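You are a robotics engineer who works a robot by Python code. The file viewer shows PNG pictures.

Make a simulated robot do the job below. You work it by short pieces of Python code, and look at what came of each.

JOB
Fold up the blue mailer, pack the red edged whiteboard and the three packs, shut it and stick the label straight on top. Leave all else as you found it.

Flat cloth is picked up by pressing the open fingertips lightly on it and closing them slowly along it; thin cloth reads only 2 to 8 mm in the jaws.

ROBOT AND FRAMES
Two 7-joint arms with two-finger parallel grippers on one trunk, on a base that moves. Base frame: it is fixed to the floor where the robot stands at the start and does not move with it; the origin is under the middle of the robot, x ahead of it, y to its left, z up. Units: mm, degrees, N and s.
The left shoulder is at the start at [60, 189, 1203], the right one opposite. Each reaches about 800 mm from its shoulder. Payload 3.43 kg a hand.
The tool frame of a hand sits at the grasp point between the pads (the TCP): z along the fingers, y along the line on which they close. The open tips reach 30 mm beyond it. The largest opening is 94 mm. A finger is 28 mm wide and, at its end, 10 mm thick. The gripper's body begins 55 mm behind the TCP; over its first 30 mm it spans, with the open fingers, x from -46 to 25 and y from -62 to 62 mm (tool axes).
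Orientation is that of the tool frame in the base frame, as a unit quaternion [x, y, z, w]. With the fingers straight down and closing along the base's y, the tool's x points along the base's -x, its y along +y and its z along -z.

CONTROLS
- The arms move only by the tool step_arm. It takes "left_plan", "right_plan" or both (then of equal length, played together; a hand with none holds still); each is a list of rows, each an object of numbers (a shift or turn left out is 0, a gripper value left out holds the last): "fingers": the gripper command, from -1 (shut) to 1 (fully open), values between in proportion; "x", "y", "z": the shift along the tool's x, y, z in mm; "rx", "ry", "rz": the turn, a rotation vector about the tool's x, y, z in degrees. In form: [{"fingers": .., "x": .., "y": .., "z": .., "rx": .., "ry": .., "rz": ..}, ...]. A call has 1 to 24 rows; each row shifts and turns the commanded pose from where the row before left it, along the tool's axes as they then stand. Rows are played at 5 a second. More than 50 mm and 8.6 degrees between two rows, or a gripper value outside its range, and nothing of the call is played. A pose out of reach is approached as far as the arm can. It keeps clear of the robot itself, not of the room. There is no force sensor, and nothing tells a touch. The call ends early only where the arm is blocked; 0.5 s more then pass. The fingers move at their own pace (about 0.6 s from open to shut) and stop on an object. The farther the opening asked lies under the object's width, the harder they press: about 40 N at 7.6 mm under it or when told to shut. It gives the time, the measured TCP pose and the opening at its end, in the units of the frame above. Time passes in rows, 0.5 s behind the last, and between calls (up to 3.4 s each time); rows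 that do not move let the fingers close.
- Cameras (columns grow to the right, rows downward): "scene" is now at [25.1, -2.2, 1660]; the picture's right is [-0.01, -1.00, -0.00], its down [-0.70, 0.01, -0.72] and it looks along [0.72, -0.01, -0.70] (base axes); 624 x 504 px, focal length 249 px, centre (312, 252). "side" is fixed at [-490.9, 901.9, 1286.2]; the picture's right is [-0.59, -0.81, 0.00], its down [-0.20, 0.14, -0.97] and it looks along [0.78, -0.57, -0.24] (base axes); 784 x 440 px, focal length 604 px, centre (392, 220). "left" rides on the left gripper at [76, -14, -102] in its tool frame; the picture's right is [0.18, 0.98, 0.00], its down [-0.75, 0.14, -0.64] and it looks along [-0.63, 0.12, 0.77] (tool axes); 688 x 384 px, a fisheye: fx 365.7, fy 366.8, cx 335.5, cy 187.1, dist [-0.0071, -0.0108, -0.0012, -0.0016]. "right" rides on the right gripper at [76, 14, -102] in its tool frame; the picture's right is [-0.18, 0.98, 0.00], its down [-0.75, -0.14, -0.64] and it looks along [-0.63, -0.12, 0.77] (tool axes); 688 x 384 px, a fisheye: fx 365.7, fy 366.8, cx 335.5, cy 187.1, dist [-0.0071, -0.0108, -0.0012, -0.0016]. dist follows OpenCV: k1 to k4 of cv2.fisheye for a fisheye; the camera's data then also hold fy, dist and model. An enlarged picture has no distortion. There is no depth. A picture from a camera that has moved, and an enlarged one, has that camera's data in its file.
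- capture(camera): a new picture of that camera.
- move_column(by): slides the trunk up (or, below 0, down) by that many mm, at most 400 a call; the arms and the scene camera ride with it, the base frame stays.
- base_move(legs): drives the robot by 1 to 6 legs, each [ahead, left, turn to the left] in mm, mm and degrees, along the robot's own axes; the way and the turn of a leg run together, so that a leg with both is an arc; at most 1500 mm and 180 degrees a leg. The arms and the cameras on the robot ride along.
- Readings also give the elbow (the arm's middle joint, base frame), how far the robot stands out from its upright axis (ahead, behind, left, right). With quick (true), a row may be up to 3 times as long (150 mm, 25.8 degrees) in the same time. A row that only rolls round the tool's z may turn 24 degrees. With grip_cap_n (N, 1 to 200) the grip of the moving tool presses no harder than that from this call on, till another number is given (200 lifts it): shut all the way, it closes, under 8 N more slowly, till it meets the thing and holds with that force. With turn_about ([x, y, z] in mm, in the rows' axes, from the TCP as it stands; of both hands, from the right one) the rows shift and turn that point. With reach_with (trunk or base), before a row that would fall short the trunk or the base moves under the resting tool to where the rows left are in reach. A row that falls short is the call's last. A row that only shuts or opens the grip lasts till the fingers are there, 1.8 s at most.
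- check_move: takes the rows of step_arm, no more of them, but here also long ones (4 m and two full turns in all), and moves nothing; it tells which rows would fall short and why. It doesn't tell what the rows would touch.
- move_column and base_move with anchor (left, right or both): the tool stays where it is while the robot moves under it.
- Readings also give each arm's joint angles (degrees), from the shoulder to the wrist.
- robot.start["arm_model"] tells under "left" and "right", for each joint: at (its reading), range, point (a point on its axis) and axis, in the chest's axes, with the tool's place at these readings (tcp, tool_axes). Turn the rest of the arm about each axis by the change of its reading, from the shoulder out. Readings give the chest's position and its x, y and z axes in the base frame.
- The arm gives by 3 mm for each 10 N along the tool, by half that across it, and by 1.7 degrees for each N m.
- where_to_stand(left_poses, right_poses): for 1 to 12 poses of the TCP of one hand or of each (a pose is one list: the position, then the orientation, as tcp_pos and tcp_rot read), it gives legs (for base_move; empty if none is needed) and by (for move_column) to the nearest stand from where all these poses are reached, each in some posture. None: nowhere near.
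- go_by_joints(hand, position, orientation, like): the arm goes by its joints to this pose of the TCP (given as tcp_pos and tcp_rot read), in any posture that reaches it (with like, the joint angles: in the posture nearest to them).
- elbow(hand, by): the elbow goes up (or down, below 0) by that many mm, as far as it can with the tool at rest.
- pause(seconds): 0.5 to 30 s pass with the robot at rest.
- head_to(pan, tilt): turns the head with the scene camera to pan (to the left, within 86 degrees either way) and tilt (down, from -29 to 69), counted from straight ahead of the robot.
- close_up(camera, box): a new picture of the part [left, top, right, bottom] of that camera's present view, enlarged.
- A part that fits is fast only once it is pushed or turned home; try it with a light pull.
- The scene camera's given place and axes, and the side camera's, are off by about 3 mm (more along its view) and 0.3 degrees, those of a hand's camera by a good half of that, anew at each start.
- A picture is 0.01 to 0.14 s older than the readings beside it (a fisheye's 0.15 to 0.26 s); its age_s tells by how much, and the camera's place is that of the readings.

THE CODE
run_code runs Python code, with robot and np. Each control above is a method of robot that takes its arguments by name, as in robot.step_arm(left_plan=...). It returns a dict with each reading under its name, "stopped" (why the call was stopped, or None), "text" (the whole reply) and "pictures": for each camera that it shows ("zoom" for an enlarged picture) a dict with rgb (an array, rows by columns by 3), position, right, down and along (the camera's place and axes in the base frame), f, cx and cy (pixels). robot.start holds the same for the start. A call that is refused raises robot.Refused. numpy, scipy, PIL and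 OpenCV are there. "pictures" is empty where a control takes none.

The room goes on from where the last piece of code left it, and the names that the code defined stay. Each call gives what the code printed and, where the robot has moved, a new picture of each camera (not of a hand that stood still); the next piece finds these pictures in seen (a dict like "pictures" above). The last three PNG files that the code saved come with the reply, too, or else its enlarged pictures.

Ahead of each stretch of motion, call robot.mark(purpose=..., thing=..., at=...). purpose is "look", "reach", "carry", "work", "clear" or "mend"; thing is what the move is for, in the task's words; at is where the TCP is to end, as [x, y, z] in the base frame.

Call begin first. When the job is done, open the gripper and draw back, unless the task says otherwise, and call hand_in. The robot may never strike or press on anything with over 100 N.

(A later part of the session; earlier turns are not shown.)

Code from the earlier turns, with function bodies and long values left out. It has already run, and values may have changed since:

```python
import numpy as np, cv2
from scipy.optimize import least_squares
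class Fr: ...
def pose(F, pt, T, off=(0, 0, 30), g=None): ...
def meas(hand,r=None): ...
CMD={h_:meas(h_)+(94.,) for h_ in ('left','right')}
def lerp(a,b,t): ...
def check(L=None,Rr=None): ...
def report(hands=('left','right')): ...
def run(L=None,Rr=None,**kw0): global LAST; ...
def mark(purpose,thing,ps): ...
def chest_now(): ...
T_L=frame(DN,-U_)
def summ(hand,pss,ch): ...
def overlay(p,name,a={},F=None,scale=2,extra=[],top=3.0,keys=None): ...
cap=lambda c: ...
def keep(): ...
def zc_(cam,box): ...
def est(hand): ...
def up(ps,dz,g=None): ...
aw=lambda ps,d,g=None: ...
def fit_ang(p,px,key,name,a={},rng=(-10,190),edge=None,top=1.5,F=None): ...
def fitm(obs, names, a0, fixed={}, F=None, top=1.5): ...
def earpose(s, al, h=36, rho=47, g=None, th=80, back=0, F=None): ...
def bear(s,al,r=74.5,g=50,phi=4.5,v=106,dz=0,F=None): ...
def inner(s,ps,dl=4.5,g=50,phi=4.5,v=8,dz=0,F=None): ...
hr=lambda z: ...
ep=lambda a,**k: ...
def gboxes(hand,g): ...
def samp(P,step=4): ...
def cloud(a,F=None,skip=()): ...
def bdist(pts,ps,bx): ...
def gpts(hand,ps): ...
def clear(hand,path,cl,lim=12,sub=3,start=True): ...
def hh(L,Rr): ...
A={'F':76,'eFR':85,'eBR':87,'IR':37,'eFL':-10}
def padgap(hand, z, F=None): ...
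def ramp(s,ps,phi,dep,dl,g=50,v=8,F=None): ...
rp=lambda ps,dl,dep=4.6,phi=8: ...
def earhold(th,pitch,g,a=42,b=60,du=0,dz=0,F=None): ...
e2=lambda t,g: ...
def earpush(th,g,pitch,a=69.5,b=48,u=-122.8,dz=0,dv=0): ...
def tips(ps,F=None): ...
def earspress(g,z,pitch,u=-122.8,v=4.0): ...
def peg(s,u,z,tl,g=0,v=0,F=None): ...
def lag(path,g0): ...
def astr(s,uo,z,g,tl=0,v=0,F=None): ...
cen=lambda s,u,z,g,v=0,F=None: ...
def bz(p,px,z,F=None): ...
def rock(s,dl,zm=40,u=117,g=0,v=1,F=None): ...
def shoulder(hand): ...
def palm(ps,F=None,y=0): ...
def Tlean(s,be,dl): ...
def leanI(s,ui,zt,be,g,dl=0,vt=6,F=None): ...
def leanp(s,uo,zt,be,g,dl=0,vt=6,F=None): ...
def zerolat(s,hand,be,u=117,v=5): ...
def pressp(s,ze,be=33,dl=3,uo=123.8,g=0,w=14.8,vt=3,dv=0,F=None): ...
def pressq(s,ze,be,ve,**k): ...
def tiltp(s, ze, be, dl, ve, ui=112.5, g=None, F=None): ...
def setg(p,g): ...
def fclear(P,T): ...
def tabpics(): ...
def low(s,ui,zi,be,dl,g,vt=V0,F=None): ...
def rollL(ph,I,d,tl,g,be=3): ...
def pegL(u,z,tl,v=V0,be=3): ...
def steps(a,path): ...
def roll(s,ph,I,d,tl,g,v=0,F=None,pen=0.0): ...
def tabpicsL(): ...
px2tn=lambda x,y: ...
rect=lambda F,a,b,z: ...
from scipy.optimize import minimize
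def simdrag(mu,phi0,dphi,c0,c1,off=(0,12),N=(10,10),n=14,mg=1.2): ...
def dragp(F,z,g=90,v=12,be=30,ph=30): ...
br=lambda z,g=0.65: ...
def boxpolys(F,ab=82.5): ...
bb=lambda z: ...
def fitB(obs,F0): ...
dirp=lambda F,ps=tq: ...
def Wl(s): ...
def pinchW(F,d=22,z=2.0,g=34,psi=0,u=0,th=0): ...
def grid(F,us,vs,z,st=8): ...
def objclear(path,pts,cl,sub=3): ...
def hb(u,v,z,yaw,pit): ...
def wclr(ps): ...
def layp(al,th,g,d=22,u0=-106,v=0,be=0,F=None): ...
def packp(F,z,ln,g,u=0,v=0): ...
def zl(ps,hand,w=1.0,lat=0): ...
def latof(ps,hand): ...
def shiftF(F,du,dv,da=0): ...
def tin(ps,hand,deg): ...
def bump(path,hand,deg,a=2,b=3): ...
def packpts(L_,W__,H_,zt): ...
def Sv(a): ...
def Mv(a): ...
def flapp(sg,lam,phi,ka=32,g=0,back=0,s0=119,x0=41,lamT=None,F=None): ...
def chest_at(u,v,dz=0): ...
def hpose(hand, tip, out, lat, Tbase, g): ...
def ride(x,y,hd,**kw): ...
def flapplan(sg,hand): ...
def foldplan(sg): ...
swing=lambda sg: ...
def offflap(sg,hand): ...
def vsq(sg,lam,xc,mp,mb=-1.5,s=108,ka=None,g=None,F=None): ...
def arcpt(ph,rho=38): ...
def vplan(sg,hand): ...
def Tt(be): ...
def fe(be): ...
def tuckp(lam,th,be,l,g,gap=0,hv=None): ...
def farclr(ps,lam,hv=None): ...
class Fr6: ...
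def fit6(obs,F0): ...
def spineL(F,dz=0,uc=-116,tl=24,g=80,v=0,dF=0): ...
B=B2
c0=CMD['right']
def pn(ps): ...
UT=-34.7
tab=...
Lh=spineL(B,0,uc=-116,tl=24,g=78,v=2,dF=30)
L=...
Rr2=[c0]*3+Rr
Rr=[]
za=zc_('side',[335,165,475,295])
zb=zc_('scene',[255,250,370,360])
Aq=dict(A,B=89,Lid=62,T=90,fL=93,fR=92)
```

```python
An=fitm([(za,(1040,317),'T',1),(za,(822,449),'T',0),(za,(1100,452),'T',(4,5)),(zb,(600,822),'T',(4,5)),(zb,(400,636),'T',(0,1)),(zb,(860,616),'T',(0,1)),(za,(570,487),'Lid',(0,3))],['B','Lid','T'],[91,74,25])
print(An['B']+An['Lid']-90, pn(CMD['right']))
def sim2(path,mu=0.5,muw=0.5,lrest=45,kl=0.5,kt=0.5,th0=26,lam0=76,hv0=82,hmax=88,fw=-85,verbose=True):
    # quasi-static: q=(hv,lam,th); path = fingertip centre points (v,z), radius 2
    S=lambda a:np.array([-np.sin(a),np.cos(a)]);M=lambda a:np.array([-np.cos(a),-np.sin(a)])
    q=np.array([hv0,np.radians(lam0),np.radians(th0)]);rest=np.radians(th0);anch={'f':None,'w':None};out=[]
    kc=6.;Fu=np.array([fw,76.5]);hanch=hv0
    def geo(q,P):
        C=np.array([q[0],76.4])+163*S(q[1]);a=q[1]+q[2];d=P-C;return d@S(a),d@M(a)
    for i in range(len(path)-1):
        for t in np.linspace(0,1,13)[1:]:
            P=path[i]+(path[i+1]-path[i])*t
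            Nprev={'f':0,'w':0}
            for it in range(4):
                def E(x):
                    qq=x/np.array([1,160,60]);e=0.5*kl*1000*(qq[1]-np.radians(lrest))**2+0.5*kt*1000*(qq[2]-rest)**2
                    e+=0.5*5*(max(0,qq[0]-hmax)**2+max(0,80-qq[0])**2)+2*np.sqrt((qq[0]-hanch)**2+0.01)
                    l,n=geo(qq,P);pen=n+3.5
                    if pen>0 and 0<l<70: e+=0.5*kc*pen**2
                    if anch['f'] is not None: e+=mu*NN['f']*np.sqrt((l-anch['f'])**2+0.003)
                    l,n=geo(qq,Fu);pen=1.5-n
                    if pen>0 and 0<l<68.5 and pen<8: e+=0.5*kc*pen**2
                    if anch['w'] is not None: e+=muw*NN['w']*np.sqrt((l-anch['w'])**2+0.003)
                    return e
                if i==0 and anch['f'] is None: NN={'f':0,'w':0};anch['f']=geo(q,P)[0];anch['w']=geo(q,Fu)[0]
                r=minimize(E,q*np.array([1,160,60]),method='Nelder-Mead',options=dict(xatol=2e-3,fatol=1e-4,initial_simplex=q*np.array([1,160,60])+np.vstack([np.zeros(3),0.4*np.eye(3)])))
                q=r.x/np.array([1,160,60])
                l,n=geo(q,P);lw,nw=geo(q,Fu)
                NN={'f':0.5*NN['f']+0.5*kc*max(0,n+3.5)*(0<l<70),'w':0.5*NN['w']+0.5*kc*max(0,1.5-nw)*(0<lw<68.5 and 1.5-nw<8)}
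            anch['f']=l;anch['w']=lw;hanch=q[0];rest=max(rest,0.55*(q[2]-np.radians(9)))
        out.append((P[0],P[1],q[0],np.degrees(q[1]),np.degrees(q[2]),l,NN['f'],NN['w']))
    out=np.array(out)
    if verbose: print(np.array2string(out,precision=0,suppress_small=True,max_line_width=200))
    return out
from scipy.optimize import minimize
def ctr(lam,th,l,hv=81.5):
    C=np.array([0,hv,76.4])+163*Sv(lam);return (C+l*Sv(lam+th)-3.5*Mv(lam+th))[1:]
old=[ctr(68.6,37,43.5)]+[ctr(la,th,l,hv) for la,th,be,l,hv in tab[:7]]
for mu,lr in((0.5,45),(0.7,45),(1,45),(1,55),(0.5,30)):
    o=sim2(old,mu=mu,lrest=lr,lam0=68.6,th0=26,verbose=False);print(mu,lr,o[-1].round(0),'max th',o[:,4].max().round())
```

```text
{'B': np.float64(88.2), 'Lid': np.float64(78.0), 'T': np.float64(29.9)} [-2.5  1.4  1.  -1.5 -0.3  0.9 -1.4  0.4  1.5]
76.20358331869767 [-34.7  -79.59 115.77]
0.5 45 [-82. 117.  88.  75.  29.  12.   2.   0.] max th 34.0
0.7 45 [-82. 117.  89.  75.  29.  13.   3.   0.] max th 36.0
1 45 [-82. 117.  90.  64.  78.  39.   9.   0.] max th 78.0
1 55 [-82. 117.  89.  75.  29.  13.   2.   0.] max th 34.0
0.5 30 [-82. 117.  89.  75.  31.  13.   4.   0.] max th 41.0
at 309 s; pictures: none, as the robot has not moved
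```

```python
P0_=np.array([-82.,117.])
keys=[(80,29,30),(85,29,44),(88.4,31,52),(88,45,52),(87,59,52),(85.2,70,51),(82.5,78,50),(78,83,49),(72,87,48),(65,92,48),(61,98,48),(60,104,48)]
pth=[P0_]+[ctr(*k) for k in keys]
for mu,lr,muw in((0.5,45,0.5),(0.4,55,0.5),(1,55,0.5),(0.6,30,0.5)):
    print(mu,lr);o=sim2(pth,mu=mu,muw=muw,lrest=lr,lam0=76,th0=28,hv0=85)
```

```text
0.5 45
[[-109.   98.   85.   79.   34.   35.    1.    0.]
 [-122.   76.   85.   83.   36.   51.    1.    0.]
 [-128.   58.   85.   86.   38.   59.    1.    0.]
 [-122.   49.   87.   86.   45.   59.    3.    2.]
 [-113.   44.   87.   85.   57.   59.    6.    7.]
 [-105.   45.   87.   84.   66.   58.    8.    8.]
 [-100.   52.   88.   82.   71.   56.   10.    8.]
 [ -97.   65.   89.   77.   75.   55.    6.    0.]
 [ -94.   83.   89.   71.   79.   54.    7.    0.]
 [ -88.  102.   89.   64.   84.   54.    7.    0.]
 [ -82.  112.   89.   60.   89.   54.    7.    0.]
 [ -76.  113.   89.   59.   94.   53.    8.    0.]]
0.4 55
[[-109.   98.   85.   79.   32.   35.    1.    0.]
 [-122.   76.   85.   83.   34.   50.    1.    0.]
 [-128.   58.   85.   86.   36.   58.    1.    0.]
 [-122.   49.   86.   87.   45.   58.    3.    3.]
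 [-113.   44.   86.   86.   57.   57.    6.    7.]
 [-105.   45.   85.   86.   64.   52.    9.   10.]
 [-100.   52.   85.   85.   66.   44.   11.   10.]
 [ -97.   65.   88.   86.   54.   33.   10.    9.]
 [ -94.   83.   88.   85.   37.   22.    2.    0.]
 [ -88.  102.   88.   79.   35.   16.    2.    0.]
 [ -82.  112.   88.   77.   33.   10.    2.    0.]
 [ -76.  113.   88.   78.   32.    4.    2.    0.]]
1 55
[[-109.   98.   85.   79.   31.   34.    1.    0.]
 [-122.   76.   85.   83.   33.   49.    1.    0.]
 [-128.   58.   84.   87.   35.   57.    1.    0.]
 [-122.   49.   85.   87.   44.   57.    3.    3.]
 [-113.   44.   85.   86.   57.   57.    6.    7.]
 [-105.   45.   86.   84.   66.   56.    8.    8.]
 [-100.   52.   88.   82.   71.   56.   10.    8.]
 [ -97.   65.   89.   77.   76.   55.    6.    0.]
 [ -94.   83.   89.   71.   79.   55.    7.    0.]
 [ -88.  102.   89.   64.   84.   55.    7.    0.]
 [ -82.  112.   89.   60.   89.   55.    7.    0.]
 [ -76.  113.   90.   59.   95.   54.    8.    0.]]
0.6 30
[[-109.   98.   85.   78.   36.   36.    2.    0.]
 [-122.   76.   85.   82.   39.   52.    2.    0.]
 [-128.   58.   85.   85.   42.   61.    2.    0.]
 [-122.   49.   87.   86.   48.   61.    3.    0.]
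 [-113.   44.   88.   85.   58.   61.    6.    7.]
 [-105.   45.   88.   83.   68.   61.    8.    8.]
 [-100.   52.   89.   80.   74.   60.    8.    5.]
 [ -97.   65.   89.   75.   79.   60.    6.    0.]
 [ -94.   83.   89.   69.   82.   60.    6.    0.]
 [ -88.  102.   89.   62.   86.   60.    6.    0.]
 [ -82.  112.   89.   58.   91.   59.    7.    0.]
 [ -76.  113.   89.   57.   96.   59.    7.    0.]]
at 309 s; pictures: none, as the robot has not moved
```

```python
pth=[P0_]+[np.array(x,float) for x in [(-104,99),(-117,79),(-122,63),(-116,54),(-108,49),(-101,49),(-97,54),(-95,64),(-93,76),(-90,88),(-85,101),(-78,111),(-70,114)]]
for mu,lr,muw in((0.5,45,0.5),(0.6,55,0.5),(0.8,55,0.5),(1,45,0.5),(0.8,55,0.8)):
    print(mu,lr,muw);o=sim2(pth,mu=mu,muw=muw,lrest=lr,lam0=76,th0=28,hv0=86,hmax=90)
```

```text
0.5 45 0.5
[[-104.   99.   86.   79.   33.   31.    1.    0.]
 [-117.   79.   86.   83.   36.   45.    1.    0.]
 [-122.   63.   86.   86.   37.   52.    2.    0.]
 [-116.   54.   88.   86.   45.   52.    4.    4.]
 [-108.   49.   87.   85.   58.   52.    8.    9.]
 [-101.   49.   86.   84.   68.   51.   11.   12.]
 [ -97.   54.   87.   83.   72.   48.   12.   11.]
 [ -95.   64.   91.   80.   69.   47.   10.    6.]
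 [ -93.   76.   91.   77.   72.   46.    7.    0.]
 [ -90.   88.   92.   73.   75.   45.    8.    0.]
 [ -85.  101.   92.   68.   80.   45.    8.    0.]
 [ -78.  111.   92.   64.   87.   44.    9.    0.]
 [ -70.  114.   92.   62.   96.   44.   10.    0.]]
0.6 55 0.5
[[-104.   99.   86.   79.   32.   31.    1.    0.]
 [-117.   79.   86.   83.   34.   44.    1.    0.]
 [-122.   63.   86.   86.   35.   51.    1.    0.]
 [-116.   54.   87.   87.   45.   51.    4.    4.]
 [-108.   49.   86.   86.   58.   50.    8.    9.]
 [-101.   49.   86.   85.   67.   49.   11.   12.]
 [ -97.   54.   87.   83.   72.   48.   12.   11.]
 [ -95.   64.   91.   80.   69.   47.   10.    6.]
 [ -93.   76.   92.   77.   72.   46.    7.    0.]
 [ -90.   88.   92.   73.   75.   45.    8.    0.]
 [ -85.  101.   92.   68.   80.   45.    8.    0.]
 [ -78.  111.   92.   64.   87.   44.    9.    0.]
 [ -70.  114.   92.   61.   96.   44.   10.    0.]]
0.8 55 0.5
[[-104.   99.   86.   79.   31.   30.    1.    0.]
 [-117.   79.   86.   83.   33.   44.    1.    0.]
 [-122.   63.   86.   87.   34.   50.    1.    0.]
 [-116.   54.   86.   87.   45.   50.    4.    4.]
 [-108.   49.   86.   86.   58.   50.    8.    9.]
 [-101.   49.   86.   85.   68.   49.   11.   11.]
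 [ -97.   54.   87.   83.   72.   49.   12.   11.]
 [ -95.   64.   91.   80.   71.   48.   10.    5.]
 [ -93.   76.   91.   76.   73.   48.    7.    0.]
 [ -90.   88.   92.   72.   77.   47.    7.    0.]
 [ -85.  101.   92.   67.   81.   47.    8.    0.]
 [ -78.  111.   92.   63.   88.   47.    8.    0.]
 [ -70.  114.   92.   61.   97.   47.    9.    0.]]
1 45 0.5
[[-104.   99.   86.   79.   32.   31.    1.    0.]
 [-117.   79.   85.   83.   35.   44.    1.    0.]
 [-122.   63.   85.   86.   36.   50.    1.    0.]
 [-116.   54.   86.   87.   45.   50.    4.    3.]
 [-108.   49.   86.   86.   58.   50.    8.    9.]
 [-101.   49.   86.   84.   68.   50.   10.   11.]
 [ -97.   54.   87.   82.   73.   50.   12.   10.]
 [ -95.   64.   91.   79.   72.   49.   10.    4.]
 [ -93.   76.   91.   75.   74.   49.    7.    0.]
 [ -90.   88.   91.   71.   78.   49.    7.    0.]
 [ -85.  101.   92.   66.   82.   49.    8.    0.]
 [ -78.  111.   92.   62.   89.   48.    8.    0.]
 [ -70.  114.   92.   60.   97.   48.    9.    0.]]
0.8 55 0.8
[[-104.   99.   86.   79.   31.   30.    1.    0.]
 [-117.   79.   86.   83.   33.   44.    1.    0.]
 [-122.   63.   86.   87.   34.   50.    1.    0.]
 [-116.   54.   86.   87.   45.   50.    4.    4.]
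 [-108.   49.   86.   86.   57.   50.    8.    9.]
 [-101.   49.   85.   85.   67.   47.   11.   12.]
 [ -97.   54.   85.   85.   70.   43.   12.   12.]
 [ -95.   64.   90.   83.   64.   41.   12.    9.]
 [ -93.   76.   92.   79.   66.   40.    7.    0.]
 [ -90.   88.   92.   75.   70.   39.    8.    0.]
 [ -85.  101.   92.   70.   75.   39.    9.    0.]
 [ -78.  111.   92.   66.   84.   39.   10.    0.]
 [ -70.  114.   92.   64.   94.   38.   11.    0.]]
at 309 s; pictures: none, as the robot has not moved
```

```python
def tipp(v,z,be,g,u=None): return pose(B,(UT if u is None else u,v,z),Tt(be),off=(13,g/2,30),g=g)
c0=CMD['right']
tb=[(-90,109,20,73),(-103,97,23,79),(-115,78,28,85),(-120.5,62,32,88),(-114.5,53,35,88),(-106.5,48,35,88),(-100,48,35,88),(-96,53,34,88),(-94,63,31,88),(-92,75,27,88),(-89,87,23,88),(-84,100,19,88)]
lams=[77,79,83,86,86,85,84,82,79,75,71,66]
Rr=[tipp(*x) for x in tb]
for r_,la in zip(Rr,lams): print(farclr(r_,la,87),end=' ')
Rr=lag(Rr,70)
print(steps(c0,Rr))
check(None,Rr);hh(None,Rr)
summ('right',[Rr[0],Rr[5],Rr[-1]],chest_now())
Aq=dict(A,B=87,Lid=88,T=60,fL=93,fR=92)
clear('right',Rr[3:8],cloud(Aq,F=B,skip=('T',)),lim=15,start=False)
```

```text
(31.0, 118.6) (27.4, 124.9) (25.0, 131.1) (22.2, 134.8) (17.3, 131.0) (10.7, 122.9) (9.2, 116.6) (9.5, 112.6) (10.5, 109.7) (10.5, 107.1) (10.9, 104.5) (11.3, 101.5) [(12, 2.0), (16, 3.0), (21, 5.0), (16, 4.0), (9, 3.0), (9, 0.0), (7, 0.0), (7, 1.0), (10, 3.0), (12, 4.0), (12, 4.0), (14, 4.0)]
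CHECK: every row is in reach
hand-hand min 62 at 0
  right (19, array([ -17.,    8.,   94.,   34.,   53.,   28., -125.]), array([-17.,  46.,  11., 105., -71., -24.,  -6.]))
  right (14, array([-20.,  13.,  92.,  51., -48., -24., -30.]), array([-20.,  61.,   3., 119., -25., -45., -57.]))
  right (19, array([ -17.,   14.,   92.,   28.,   50.,   31., -121.]), array([-17.,  50.,   8., 102., -78., -23.,   1.]))
right near: {('tip-', 'Lid'): (10.0, 1), ('tip+', 'F'): (11.1, 3)}
at 309 s; pictures: scene, side
```

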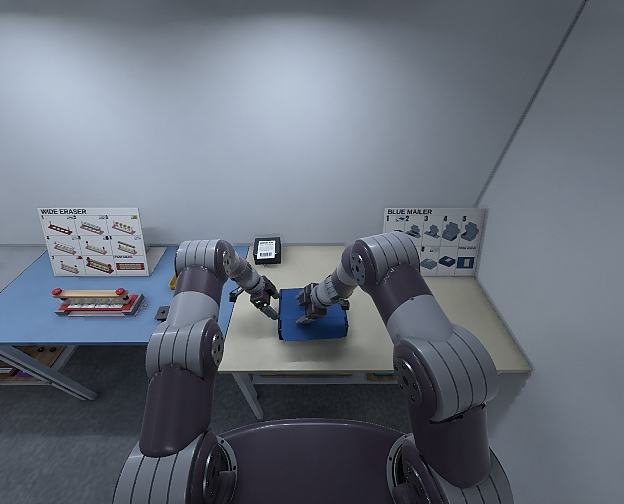

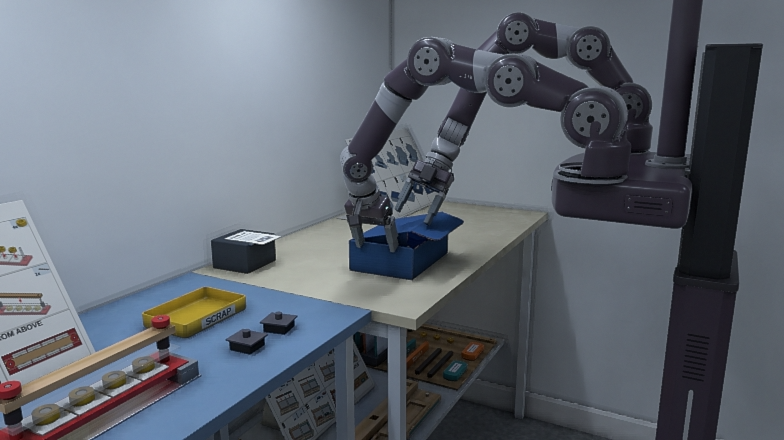

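```python
RrAll=Rr
mark('work','blue mailer: bend the lid\'s tuck down over the front wall',Rr[7])
run(None,Rr[:8])
def look(lam,th,Bw=87):
    global za,zb
    za=zc_('side',[335,165,475,295]);zb=zc_('scene',[255,250,370,360])
    Aq=dict(A,B=Bw,Lid=lam+90-Bw,T=th,fL=93,fR=92)
    overlay(bb(za),'o1.png',Aq,F=B,top=1.5,keys=['B','Lid','T','F','SL','fL']);overlay(bb(zb),'o2.png',Aq,F=B,top=1.5,keys=['B','Lid','T','F','SL','SR'])
look(82,72)
```

```text
left tip(box) [-125.48    2.74   73.92] err [-0.1   0.63  7.79] rot err [ 0.22 -0.58  0.05] grip 78.6 q [3.8, 66.9, -1.5, 81.9, -139.8, -40.2, 56.5]
right tip(box) [-46.34 -69.57  81.95] err [-0.26 -6.29 -0.42] rot err [-0.8  -0.33  0.14] grip 88.7 q [-19.9, 22.1, 70.8, 70.2, -40.8, -27.9, -38.2]
t 311.0 chest [201.3, -229.4, 1199.8]
at 311 s; pictures: scene, right, side, o1.png, o2.png
```

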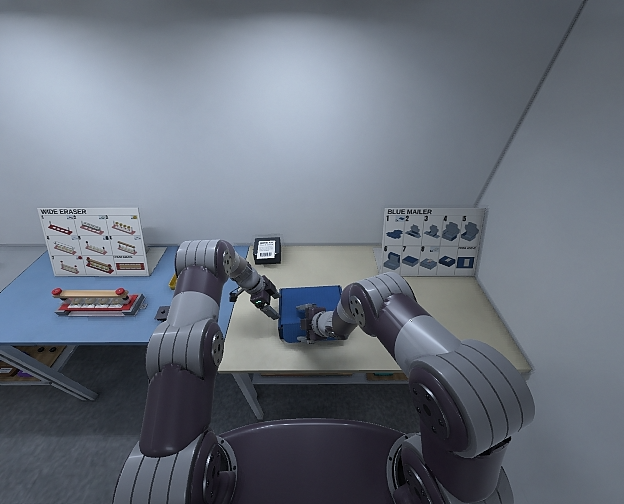

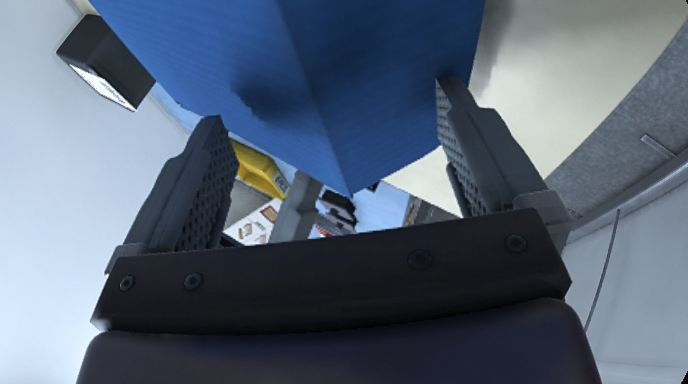

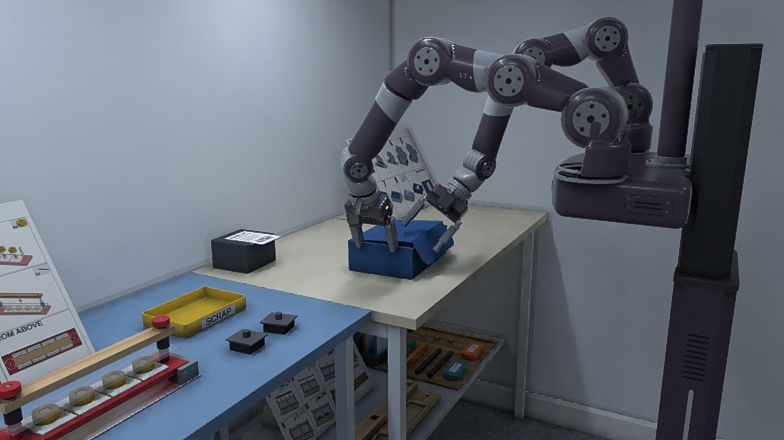

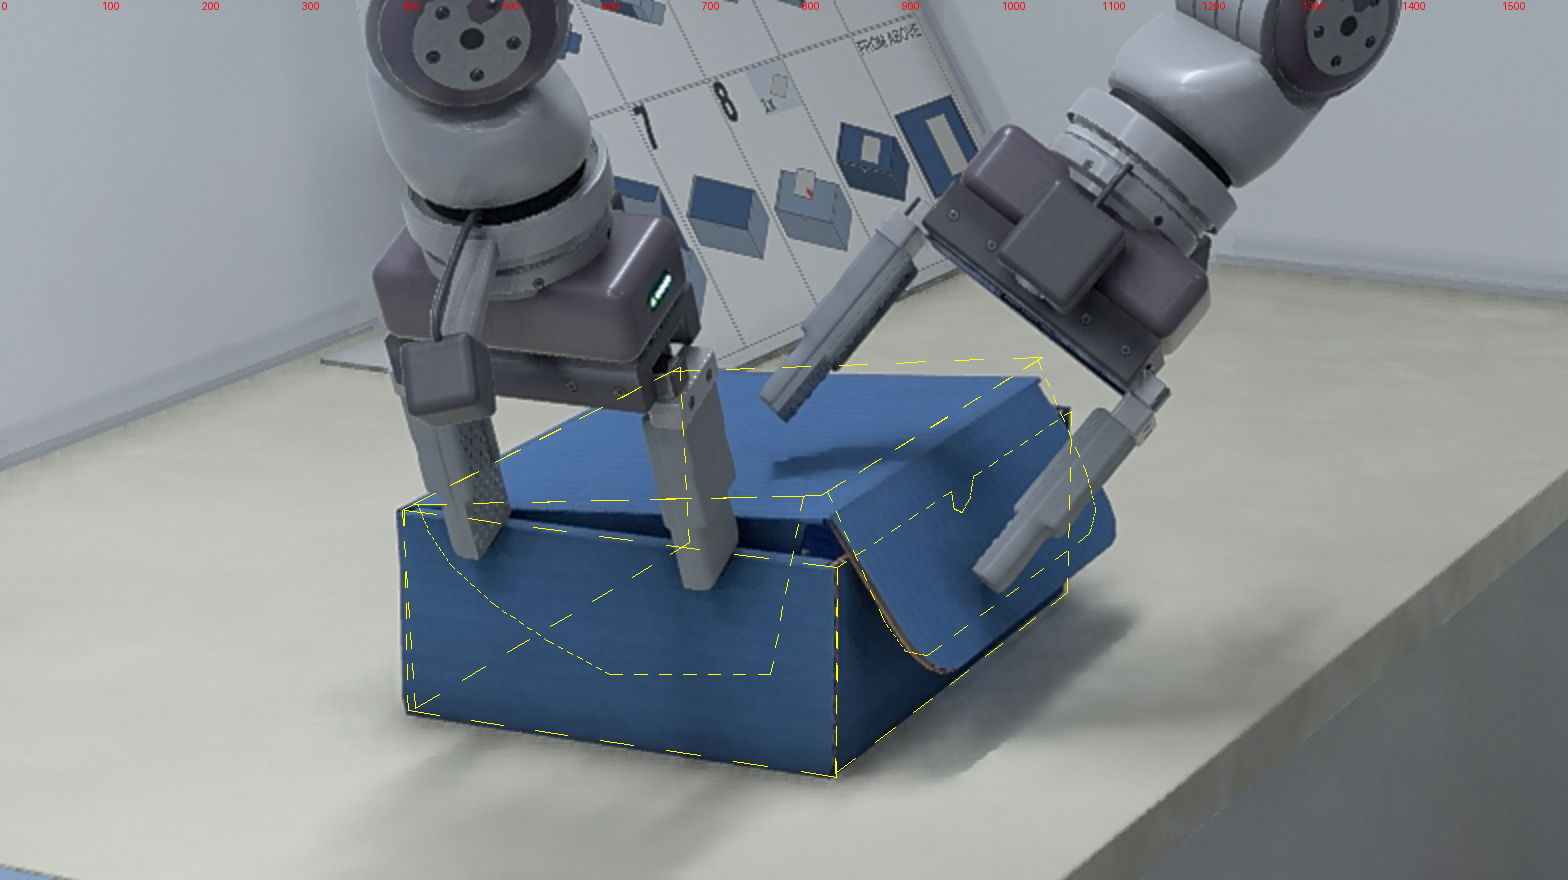

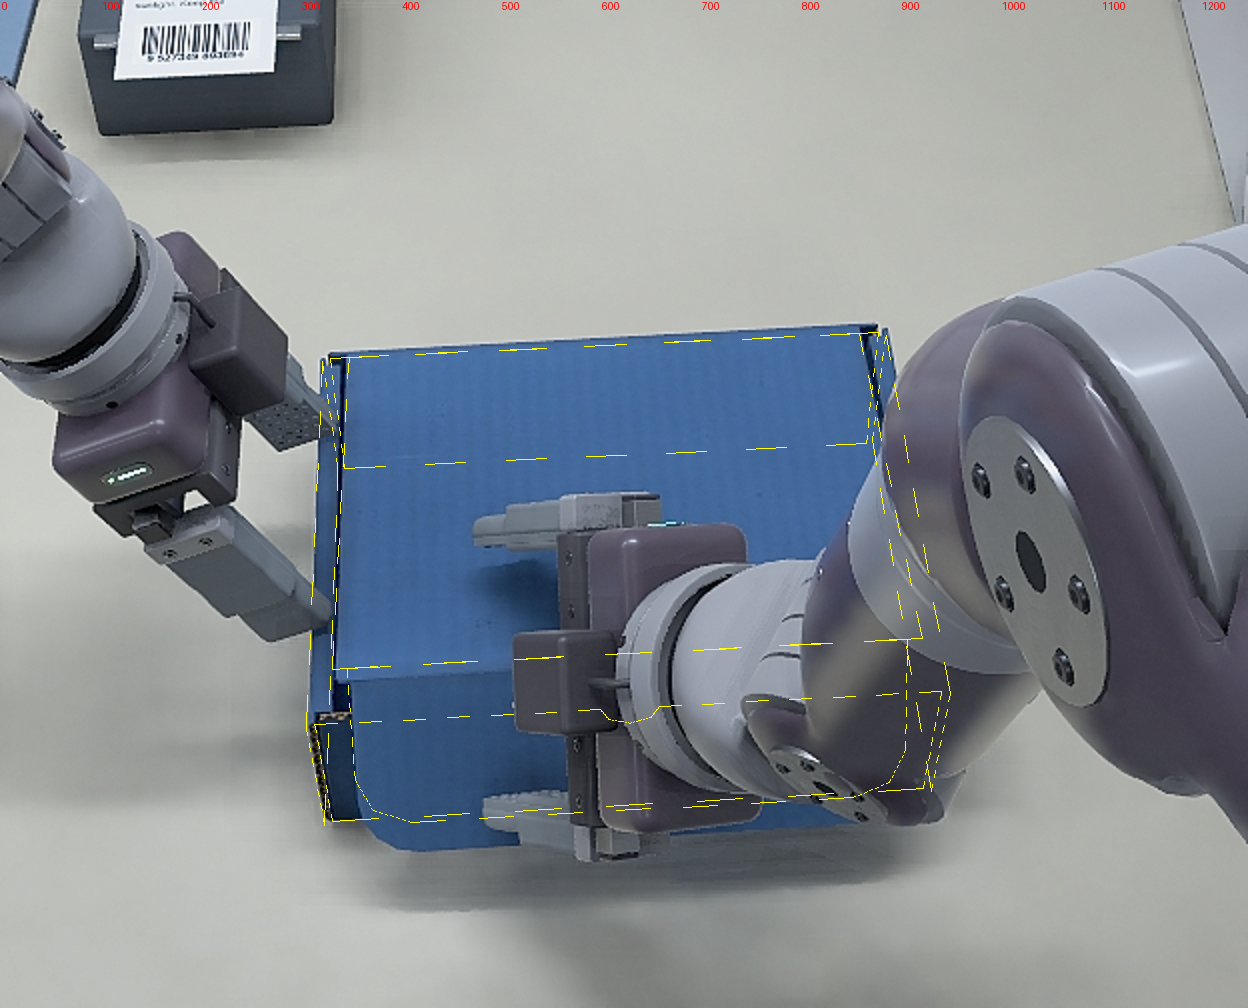

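```python
An=fitm([(za,(1040,380),'T',1),(za,(830,519),'T',0),(za,(1020,624),'T',(4,5)),(za,(880,600),'T',(0,7)),(zb,(450,849),'T',(4,5)),(zb,(400,678),'T',(0,1)),(zb,(600,340),'B',(2,3)),(za,(600,517),'Lid',(0,3))],['B','Lid','T'],[86,88,60])
lam=An['B']+An['Lid']-90;hv=83.5+75*np.cos(np.radians(An['B']));print(lam,hv)
E,P,C=est('right');c=CMD['right'];print(B.M.T@(P-c[0]),B.M.T@(C-c[0]))
Pm=pn((E,meas('right')[1],88.5));print(Pm)
Cc=np.array([0,hv,76.4])+163*Sv(lam);print(Cc,(Pm-Cc)@Sv(lam+An['T']),-(Pm-Cc)@Mv(lam+An['T']))
Fu=np.array([0,-85,76.5]);print('fulcrum',(Fu-Cc)@Sv(lam+An['T']),(Fu-Cc)@Mv(lam+An['T']))
```

```text
{'B': np.float64(86.4), 'Lid': np.float64(88.9), 'T': np.float64(58.9)} [-0.8  2.2 -0.7 -0.3 -2.  -0.2  0.6 -0.9  2.2  2.1]
85.36896541289704 88.17601692388422
[-0.26 -6.29 -0.42] [ 1.04 -5.73 -0.17]
[ -33.96 -102.95   52.81]
[  0.   -74.29  89.56] 46.56436168067168 1.8195522664913317
fulcrum 16.855015759467385 -1.0714534959014
at 311 s; pictures: none, as the robot has not moved
```

```python
tb=[(-94.5,57,33,88),(-92,63,31,88),(-89.5,71,28,88),(-86.5,80,25,88),(-83.5,89,22,88),(-81,96,20,88),(-79.5,100,19,88)]
Rr=[tipp(*x) for x in tb]
mark('work','blue mailer: lift the tuck over the front wall',Rr[-1])
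run(None,Rr)
look(66,90,86.4)
E,P,C=est('right');print(pn((E,meas('right')[1],88.5)))
```

```text
left tip(box) [-125.45    2.86   73.85] err [-0.14  0.76  7.69] rot err [ 0.18 -0.73  0.04] grip 78.6 q [3.8, 66.8, -1.4, 82.0, -139.5, -40.1, 56.3]
right tip(box) [-46.55 -42.46 119.13] err [-0.4  -2.55 -0.94] rot err [-0.02 -0.09  0.09] grip 88.2 q [-16.9, 37.9, 31.3, 87.0, -87.3, -22.7, 11.2]
t 313.0 chest [201.9, -229.0, 1199.8]
[-34.34 -81.73  98.72]
at 313 s; pictures: scene, right, side, o1.png, o2.png
```

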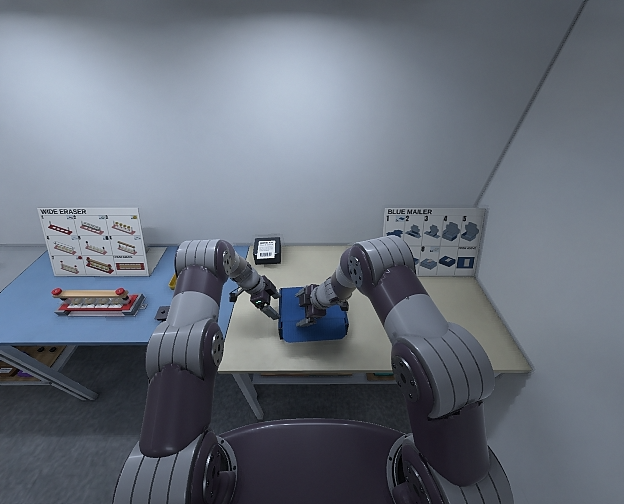

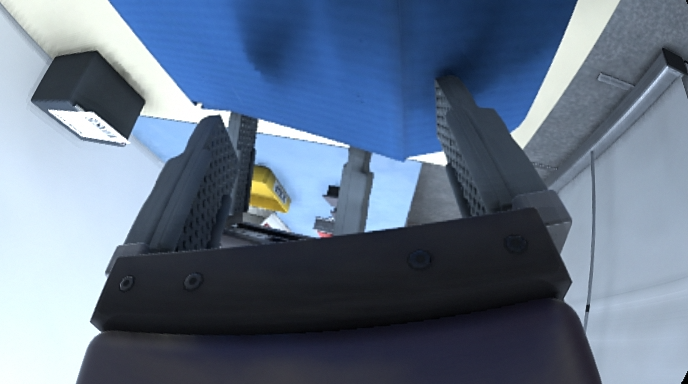

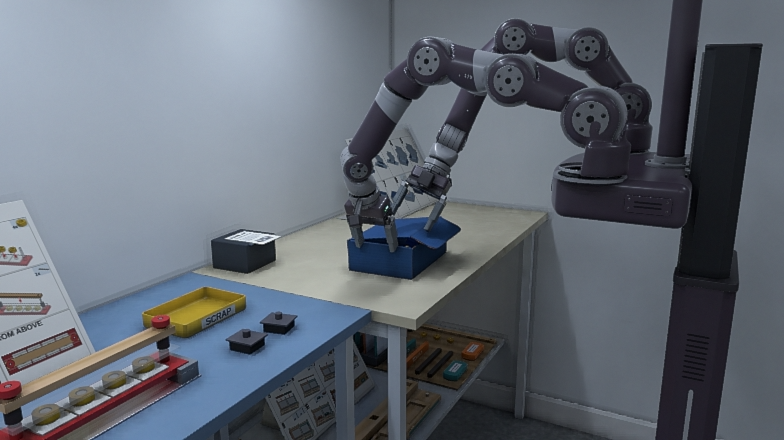

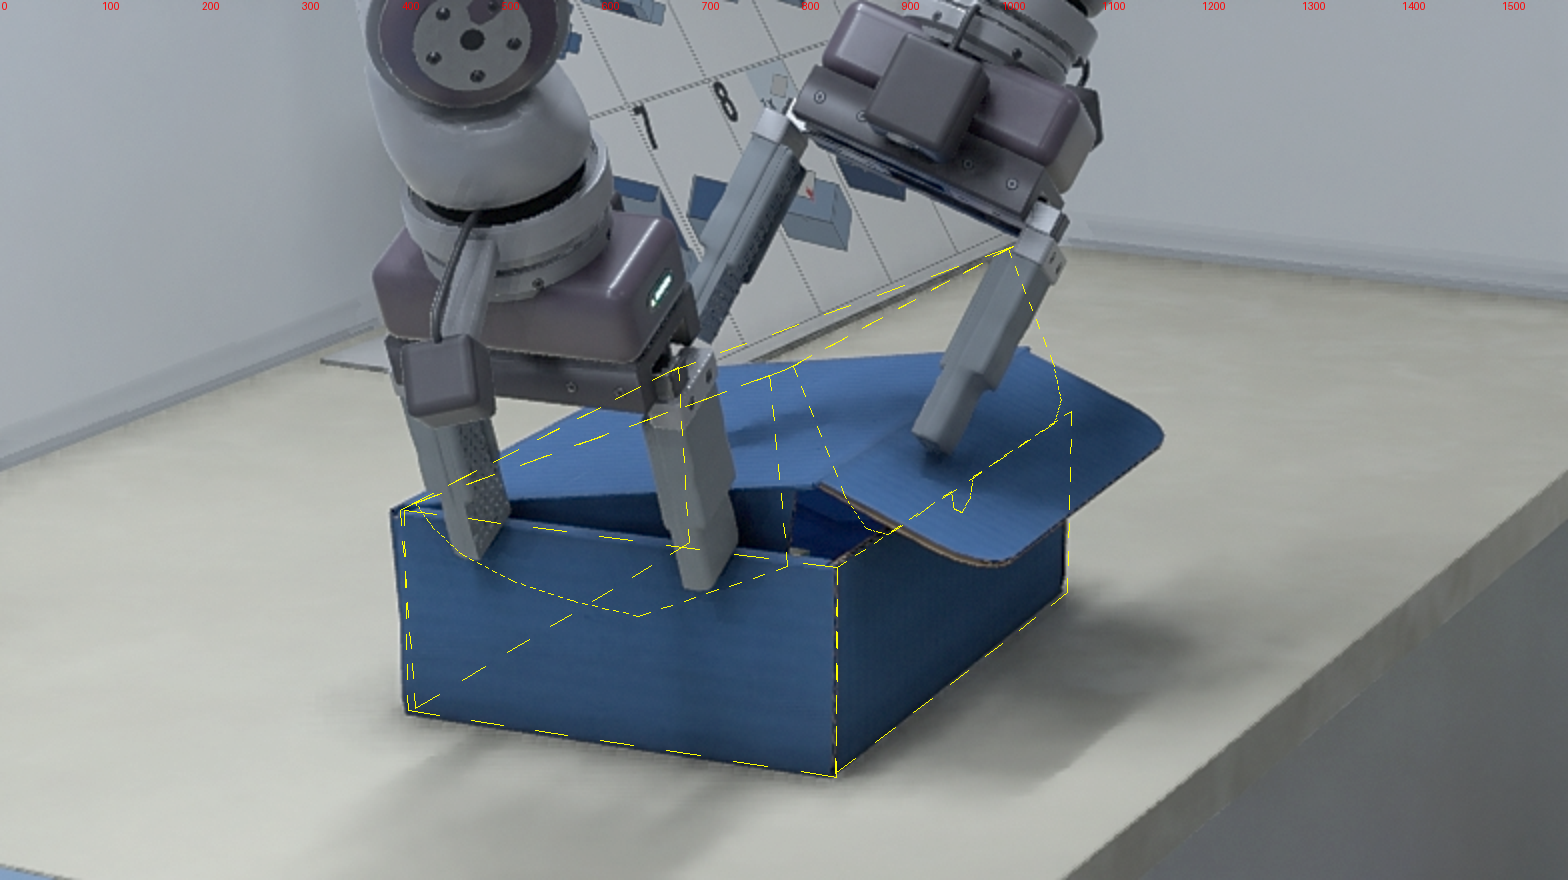

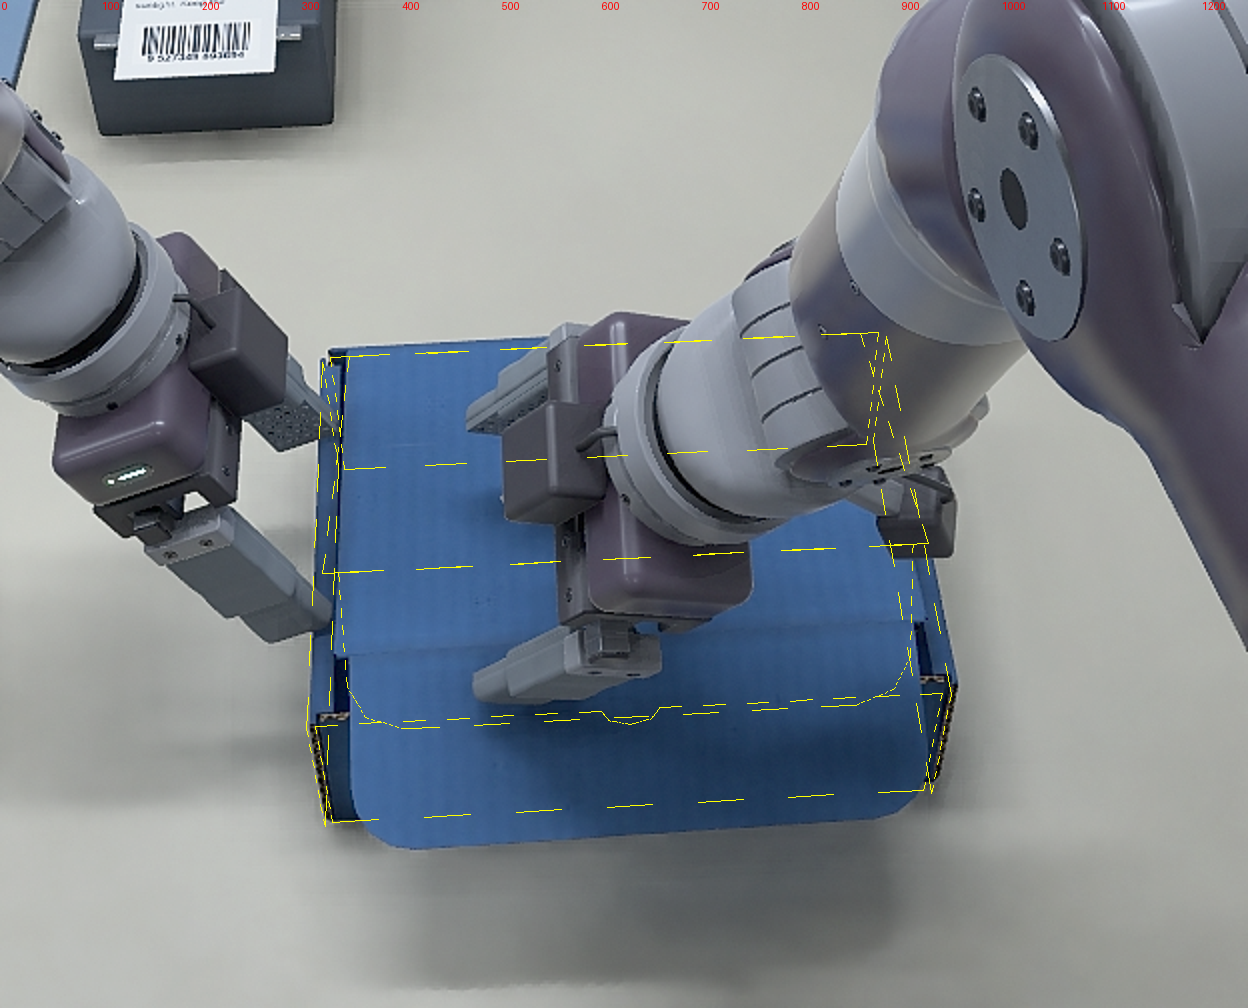

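```python
print(fitB([(zb,(327,822),(-122,-85,0)),(za,(836,772),(-122,-85,0)),(za,(405,711),(-122,85,0)),(za,(1064,591),(119,-85,0)),(zb,(932,786),(122,-85,0))],B).O-B.O)
An=fitm([(za,(1029,348),'T',1),(za,(819,485),'T',0),(za,(1080,512),'T',(4,5)),(za,(880,520),'T',(0,7)),(zb,(600,836),'T',(4,5)),(zb,(400,653),'T',(0,1)),(zb,(860,625),'T',(0,1)),(zb,(450,342),'B',(2,3)),(za,(600,497),'Lid',(0,3)),(zb,(335,714),'F',(6,7)),(zb,(930,676),'F',(2,3))],['B','Lid','T','F'],[84,86,36,93])
lam=An['B']+An['Lid']-90;hv=83.5+75*np.cos(np.radians(An['B']));print(lam,hv)
Pm=pn((E,meas('right')[1],88.5));print(Pm)
Cc=np.array([0,hv,76.4])+163*Sv(lam);print(Cc,(Pm-Cc)@Sv(lam+An['T']),-(Pm-Cc)@Mv(lam+An['T']))
pr=cap('right');overlay(bb(pr),'o3.png',dict(A,**An,fL=93,fR=92),F=B,top=3,keys=['Lid','T'])
pl=cap('left');overlay(bb(pl),'o4.png',dict(A,**An,fL=93,fR=92),F=B,top=1.5,keys=['Lid','T','SL','B','F'])
```

```text
[1.07 2.72 0.  ] 0.540696062984395 [0.9 3.  1.6 0.9 2.5]
[2.9  0.37 0.  ]
{'B': np.float64(83.9), 'Lid': np.float64(86.8), 'T': np.float64(34.1), 'F': np.float64(70.2)} [-0.8  1.8 -1.5 -1.7 -0.4 -0.3  0.8  0.8 -1.3  2.3  0.9 -9.9 43.1]
80.7735296422762 91.4210783941827
[-34.34 -81.73  98.72]
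[  0.   -69.47 102.53] 12.727881817396726 1.6997864029890037
at 313 s; pictures: o3.png, o4.png
```

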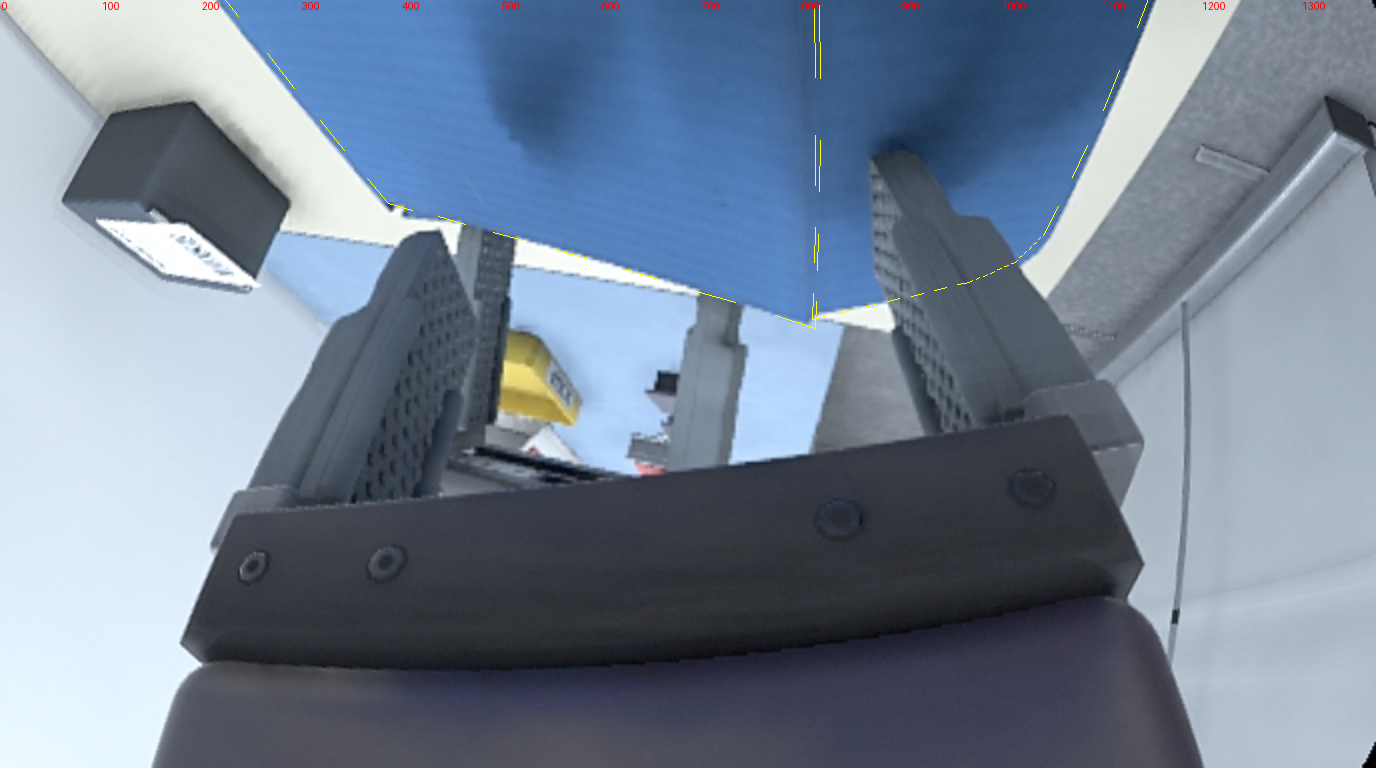

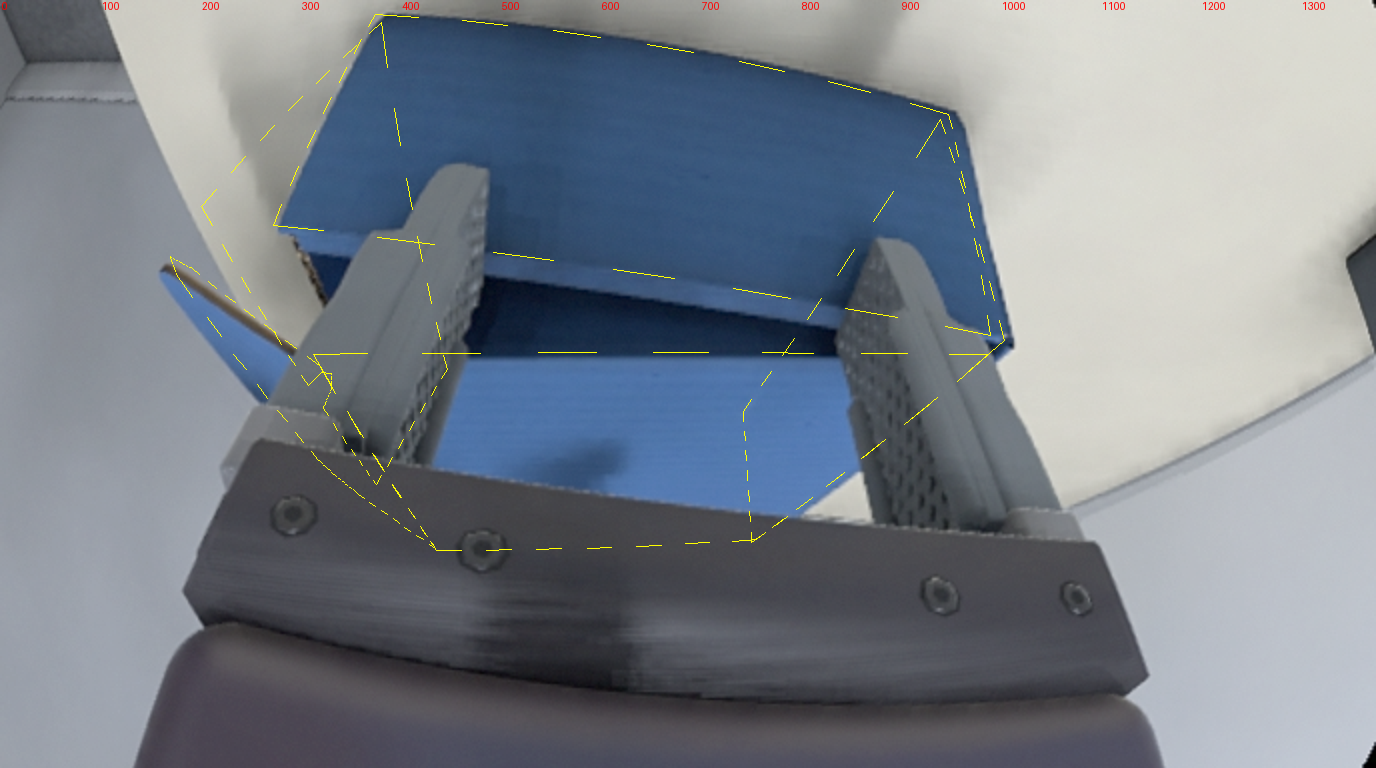

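```python
B3=Fr(B.O+B.d((0.6,2.5,0)),B.ang+0.45);B=B3
S2=lambda a:np.array([-np.sin(a),np.cos(a)]);M2=lambda a:np.array([-np.cos(a),-np.sin(a)])
def segd(P,A_,d,L):
    t=(P-A_)@d;tc=min(max(t,0),L);return np.linalg.norm(P-A_-tc*d),t
def sim3(path,mu=0.5,muw=0.5,lrest=45,kl=0.5,kt=0.5,th0=32,lam0=80.8,hv0=88.7,hmax=89,fw=-82.5,verbose=True,sub=14):
    q=np.array([hv0,np.radians(lam0),np.radians(th0)]);rest=np.radians(th0);lr=np.radians(lrest);kc=5.;sc=np.array([1,160,60.]);out=[];hanch=hv0
    def cons(q,h):
        b=np.radians(h[2]);f=np.array([np.sin(b),-np.cos(b)]);e=np.array([np.cos(b),np.sin(b)]);Pn=np.array(h[:2]);Pf=Pn+h[3]*e
        H=np.array([q[0],76.4]);C=H+163*S2(q[1]);S=S2(q[1]+q[2]);T=C+67*S;r=[]
        cn=Pn-1.5*e-1.5*f;cf=Pf+1.5*e-1.5*f
        d,t=segd(T,cn,-f,80);r.append((3-d if t>0.01 else -1,t,mu))          # tip on pad
        d,t=segd(cn,C,S,67);r.append((3-d,t,mu))                              # near corner on tuck
        d,t=segd(Pn-7*e-3*f,C,S,67);r.append((4.5-d,t,mu))
        d,t=segd(cf,H,S2(q[1]),163);r.append((3-d,t,mu))
        d,t=segd(Pf+7*e-3*f,H,S2(q[1]),163);r.append((4.5-d,t,mu))
        d,t=segd(cn,H,S2(q[1]),162);r.append((3-d if t<162 else -1,t,mu))
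        d,t=segd(T,np.array([fw,75.]),np.array([0,-1.]),75);r.append((3-d if t>0 else -1,t,muw))
        d,t=segd(np.array([fw,75.]),C,S,67);r.append((3-d,t,muw))
        return np.array(r),T
    NN=np.zeros(8);an=cons(q,path[0])[0][:,1]
    for i in range(len(path)-1):
        for t in np.linspace(0,1,sub+1)[1:]:
            h=np.array(path[i])+(np.array(path[i+1])-np.array(path[i]))*t
            for it in range(3):
                def E(x):
                    qq=x/sc;e=0.5*kl*1000*(qq[1]-lr)**2+0.5*kt*1000*(qq[2]-rest)**2
                    e+=2.5*(max(0,qq[0]-hmax)**2+max(0,80-qq[0])**2)+3*np.sqrt((qq[0]-hanch)**2+0.01)
                    r,_=cons(qq,h);return e+0.5*kc*np.sum(np.maximum(r[:,0],0)**2)+np.sum(r[:,2]*NN*np.sqrt((r[:,1]-an)**2+0.003))
                x0=q*sc;r_=minimize(E,x0,method='Nelder-Mead',options=dict(xatol=3e-3,fatol=2e-4,initial_simplex=x0+np.vstack([np.zeros(3),0.3*np.eye(3)])))
                q=r_.x/sc;r,T=cons(q,h);NN=0.45*NN+0.55*kc*np.maximum(r[:,0],0)
            an=r[:,1].copy();hanch=q[0];rest=max(rest,0.55*(q[2]-np.radians(9)))
        out.append((*h,q[0],np.degrees(q[1]),np.degrees(q[2]),*T,r[0,1]+1.5,NN[0],NN[1]+NN[2],NN[3]+NN[4],NN[6]+NN[7]))
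    out=np.array(out)
    if verbose: print('   v    z   be   g   hv  lam  th   Tv   Tz   s  pad  cor far wall');print('\n'.join(''.join('%5.0f'%x for x in o) for o in out))
    return out
def vs2(lam,th,s=12,g=92,hv=88.7,gapT=0,gapF=0):
    la,t_=np.radians(lam),np.radians(th);C=np.array([hv,76.4])+163*S2(la);T=C+67*S2(la+t_)
    def mk(be):
        b=np.radians(be);f=np.array([np.sin(b),-np.cos(b)]);e=np.array([np.cos(b),np.sin(b)]);Pn=T-(1.5+gapT)*e+s*f
        return Pn,-(Pn+(g+1.5)*e-1.5*f-C)@M2(la)-3-gapF
    be=brentq(lambda b:mk(b)[1],lam-90,lam);return (*mk(be)[0].round(1),round(be,1),g)
from scipy.optimize import brentq
for a in [(76,32,-6,92,88.7,8),(70,32,6,92,88.7,7),(68,32,12,92,88.7,1),(66,42),(64,54),(62,66),(60.5,78),(59.5,90),(59,100),(59,107)]: print(a,vs2(*a))
print(pn(CMD['right']))
```

```text
(76, 32, -6, 92, 88.7, 8) (np.float64(-143.4), np.float64(99.7), 8.1, 92)
(70, 32, 6, 92, 88.7, 7) (np.float64(-137.3), np.float64(110.8), 9.9, 92)
(68, 32, 12, 92, 88.7, 1) (np.float64(-128.9), np.float64(113.6), 9.4, 92)
(66, 42) (np.float64(-122.6), np.float64(110.0), 13.6, 92)
(64, 54) (np.float64(-114.5), np.float64(104.6), 18.7, 92)
(62, 66) (np.float64(-104.8), np.float64(100.0), 22.4, 92)
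(60.5, 78) (np.float64(-93.9), np.float64(95.0), 24.8, 92)
(59.5, 90) (np.float64(-82.0), np.float64(89.9), 25.1, 92)
(59, 100) (np.float64(-71.6), np.float64(86.2), 23.7, 92)
(59, 107) (np.float64(-64.1), np.float64(83.6), 21.9, 92)
[-35.94 -81.72 100.  ]
at 313 s; pictures: none, as the robot has not moved
```

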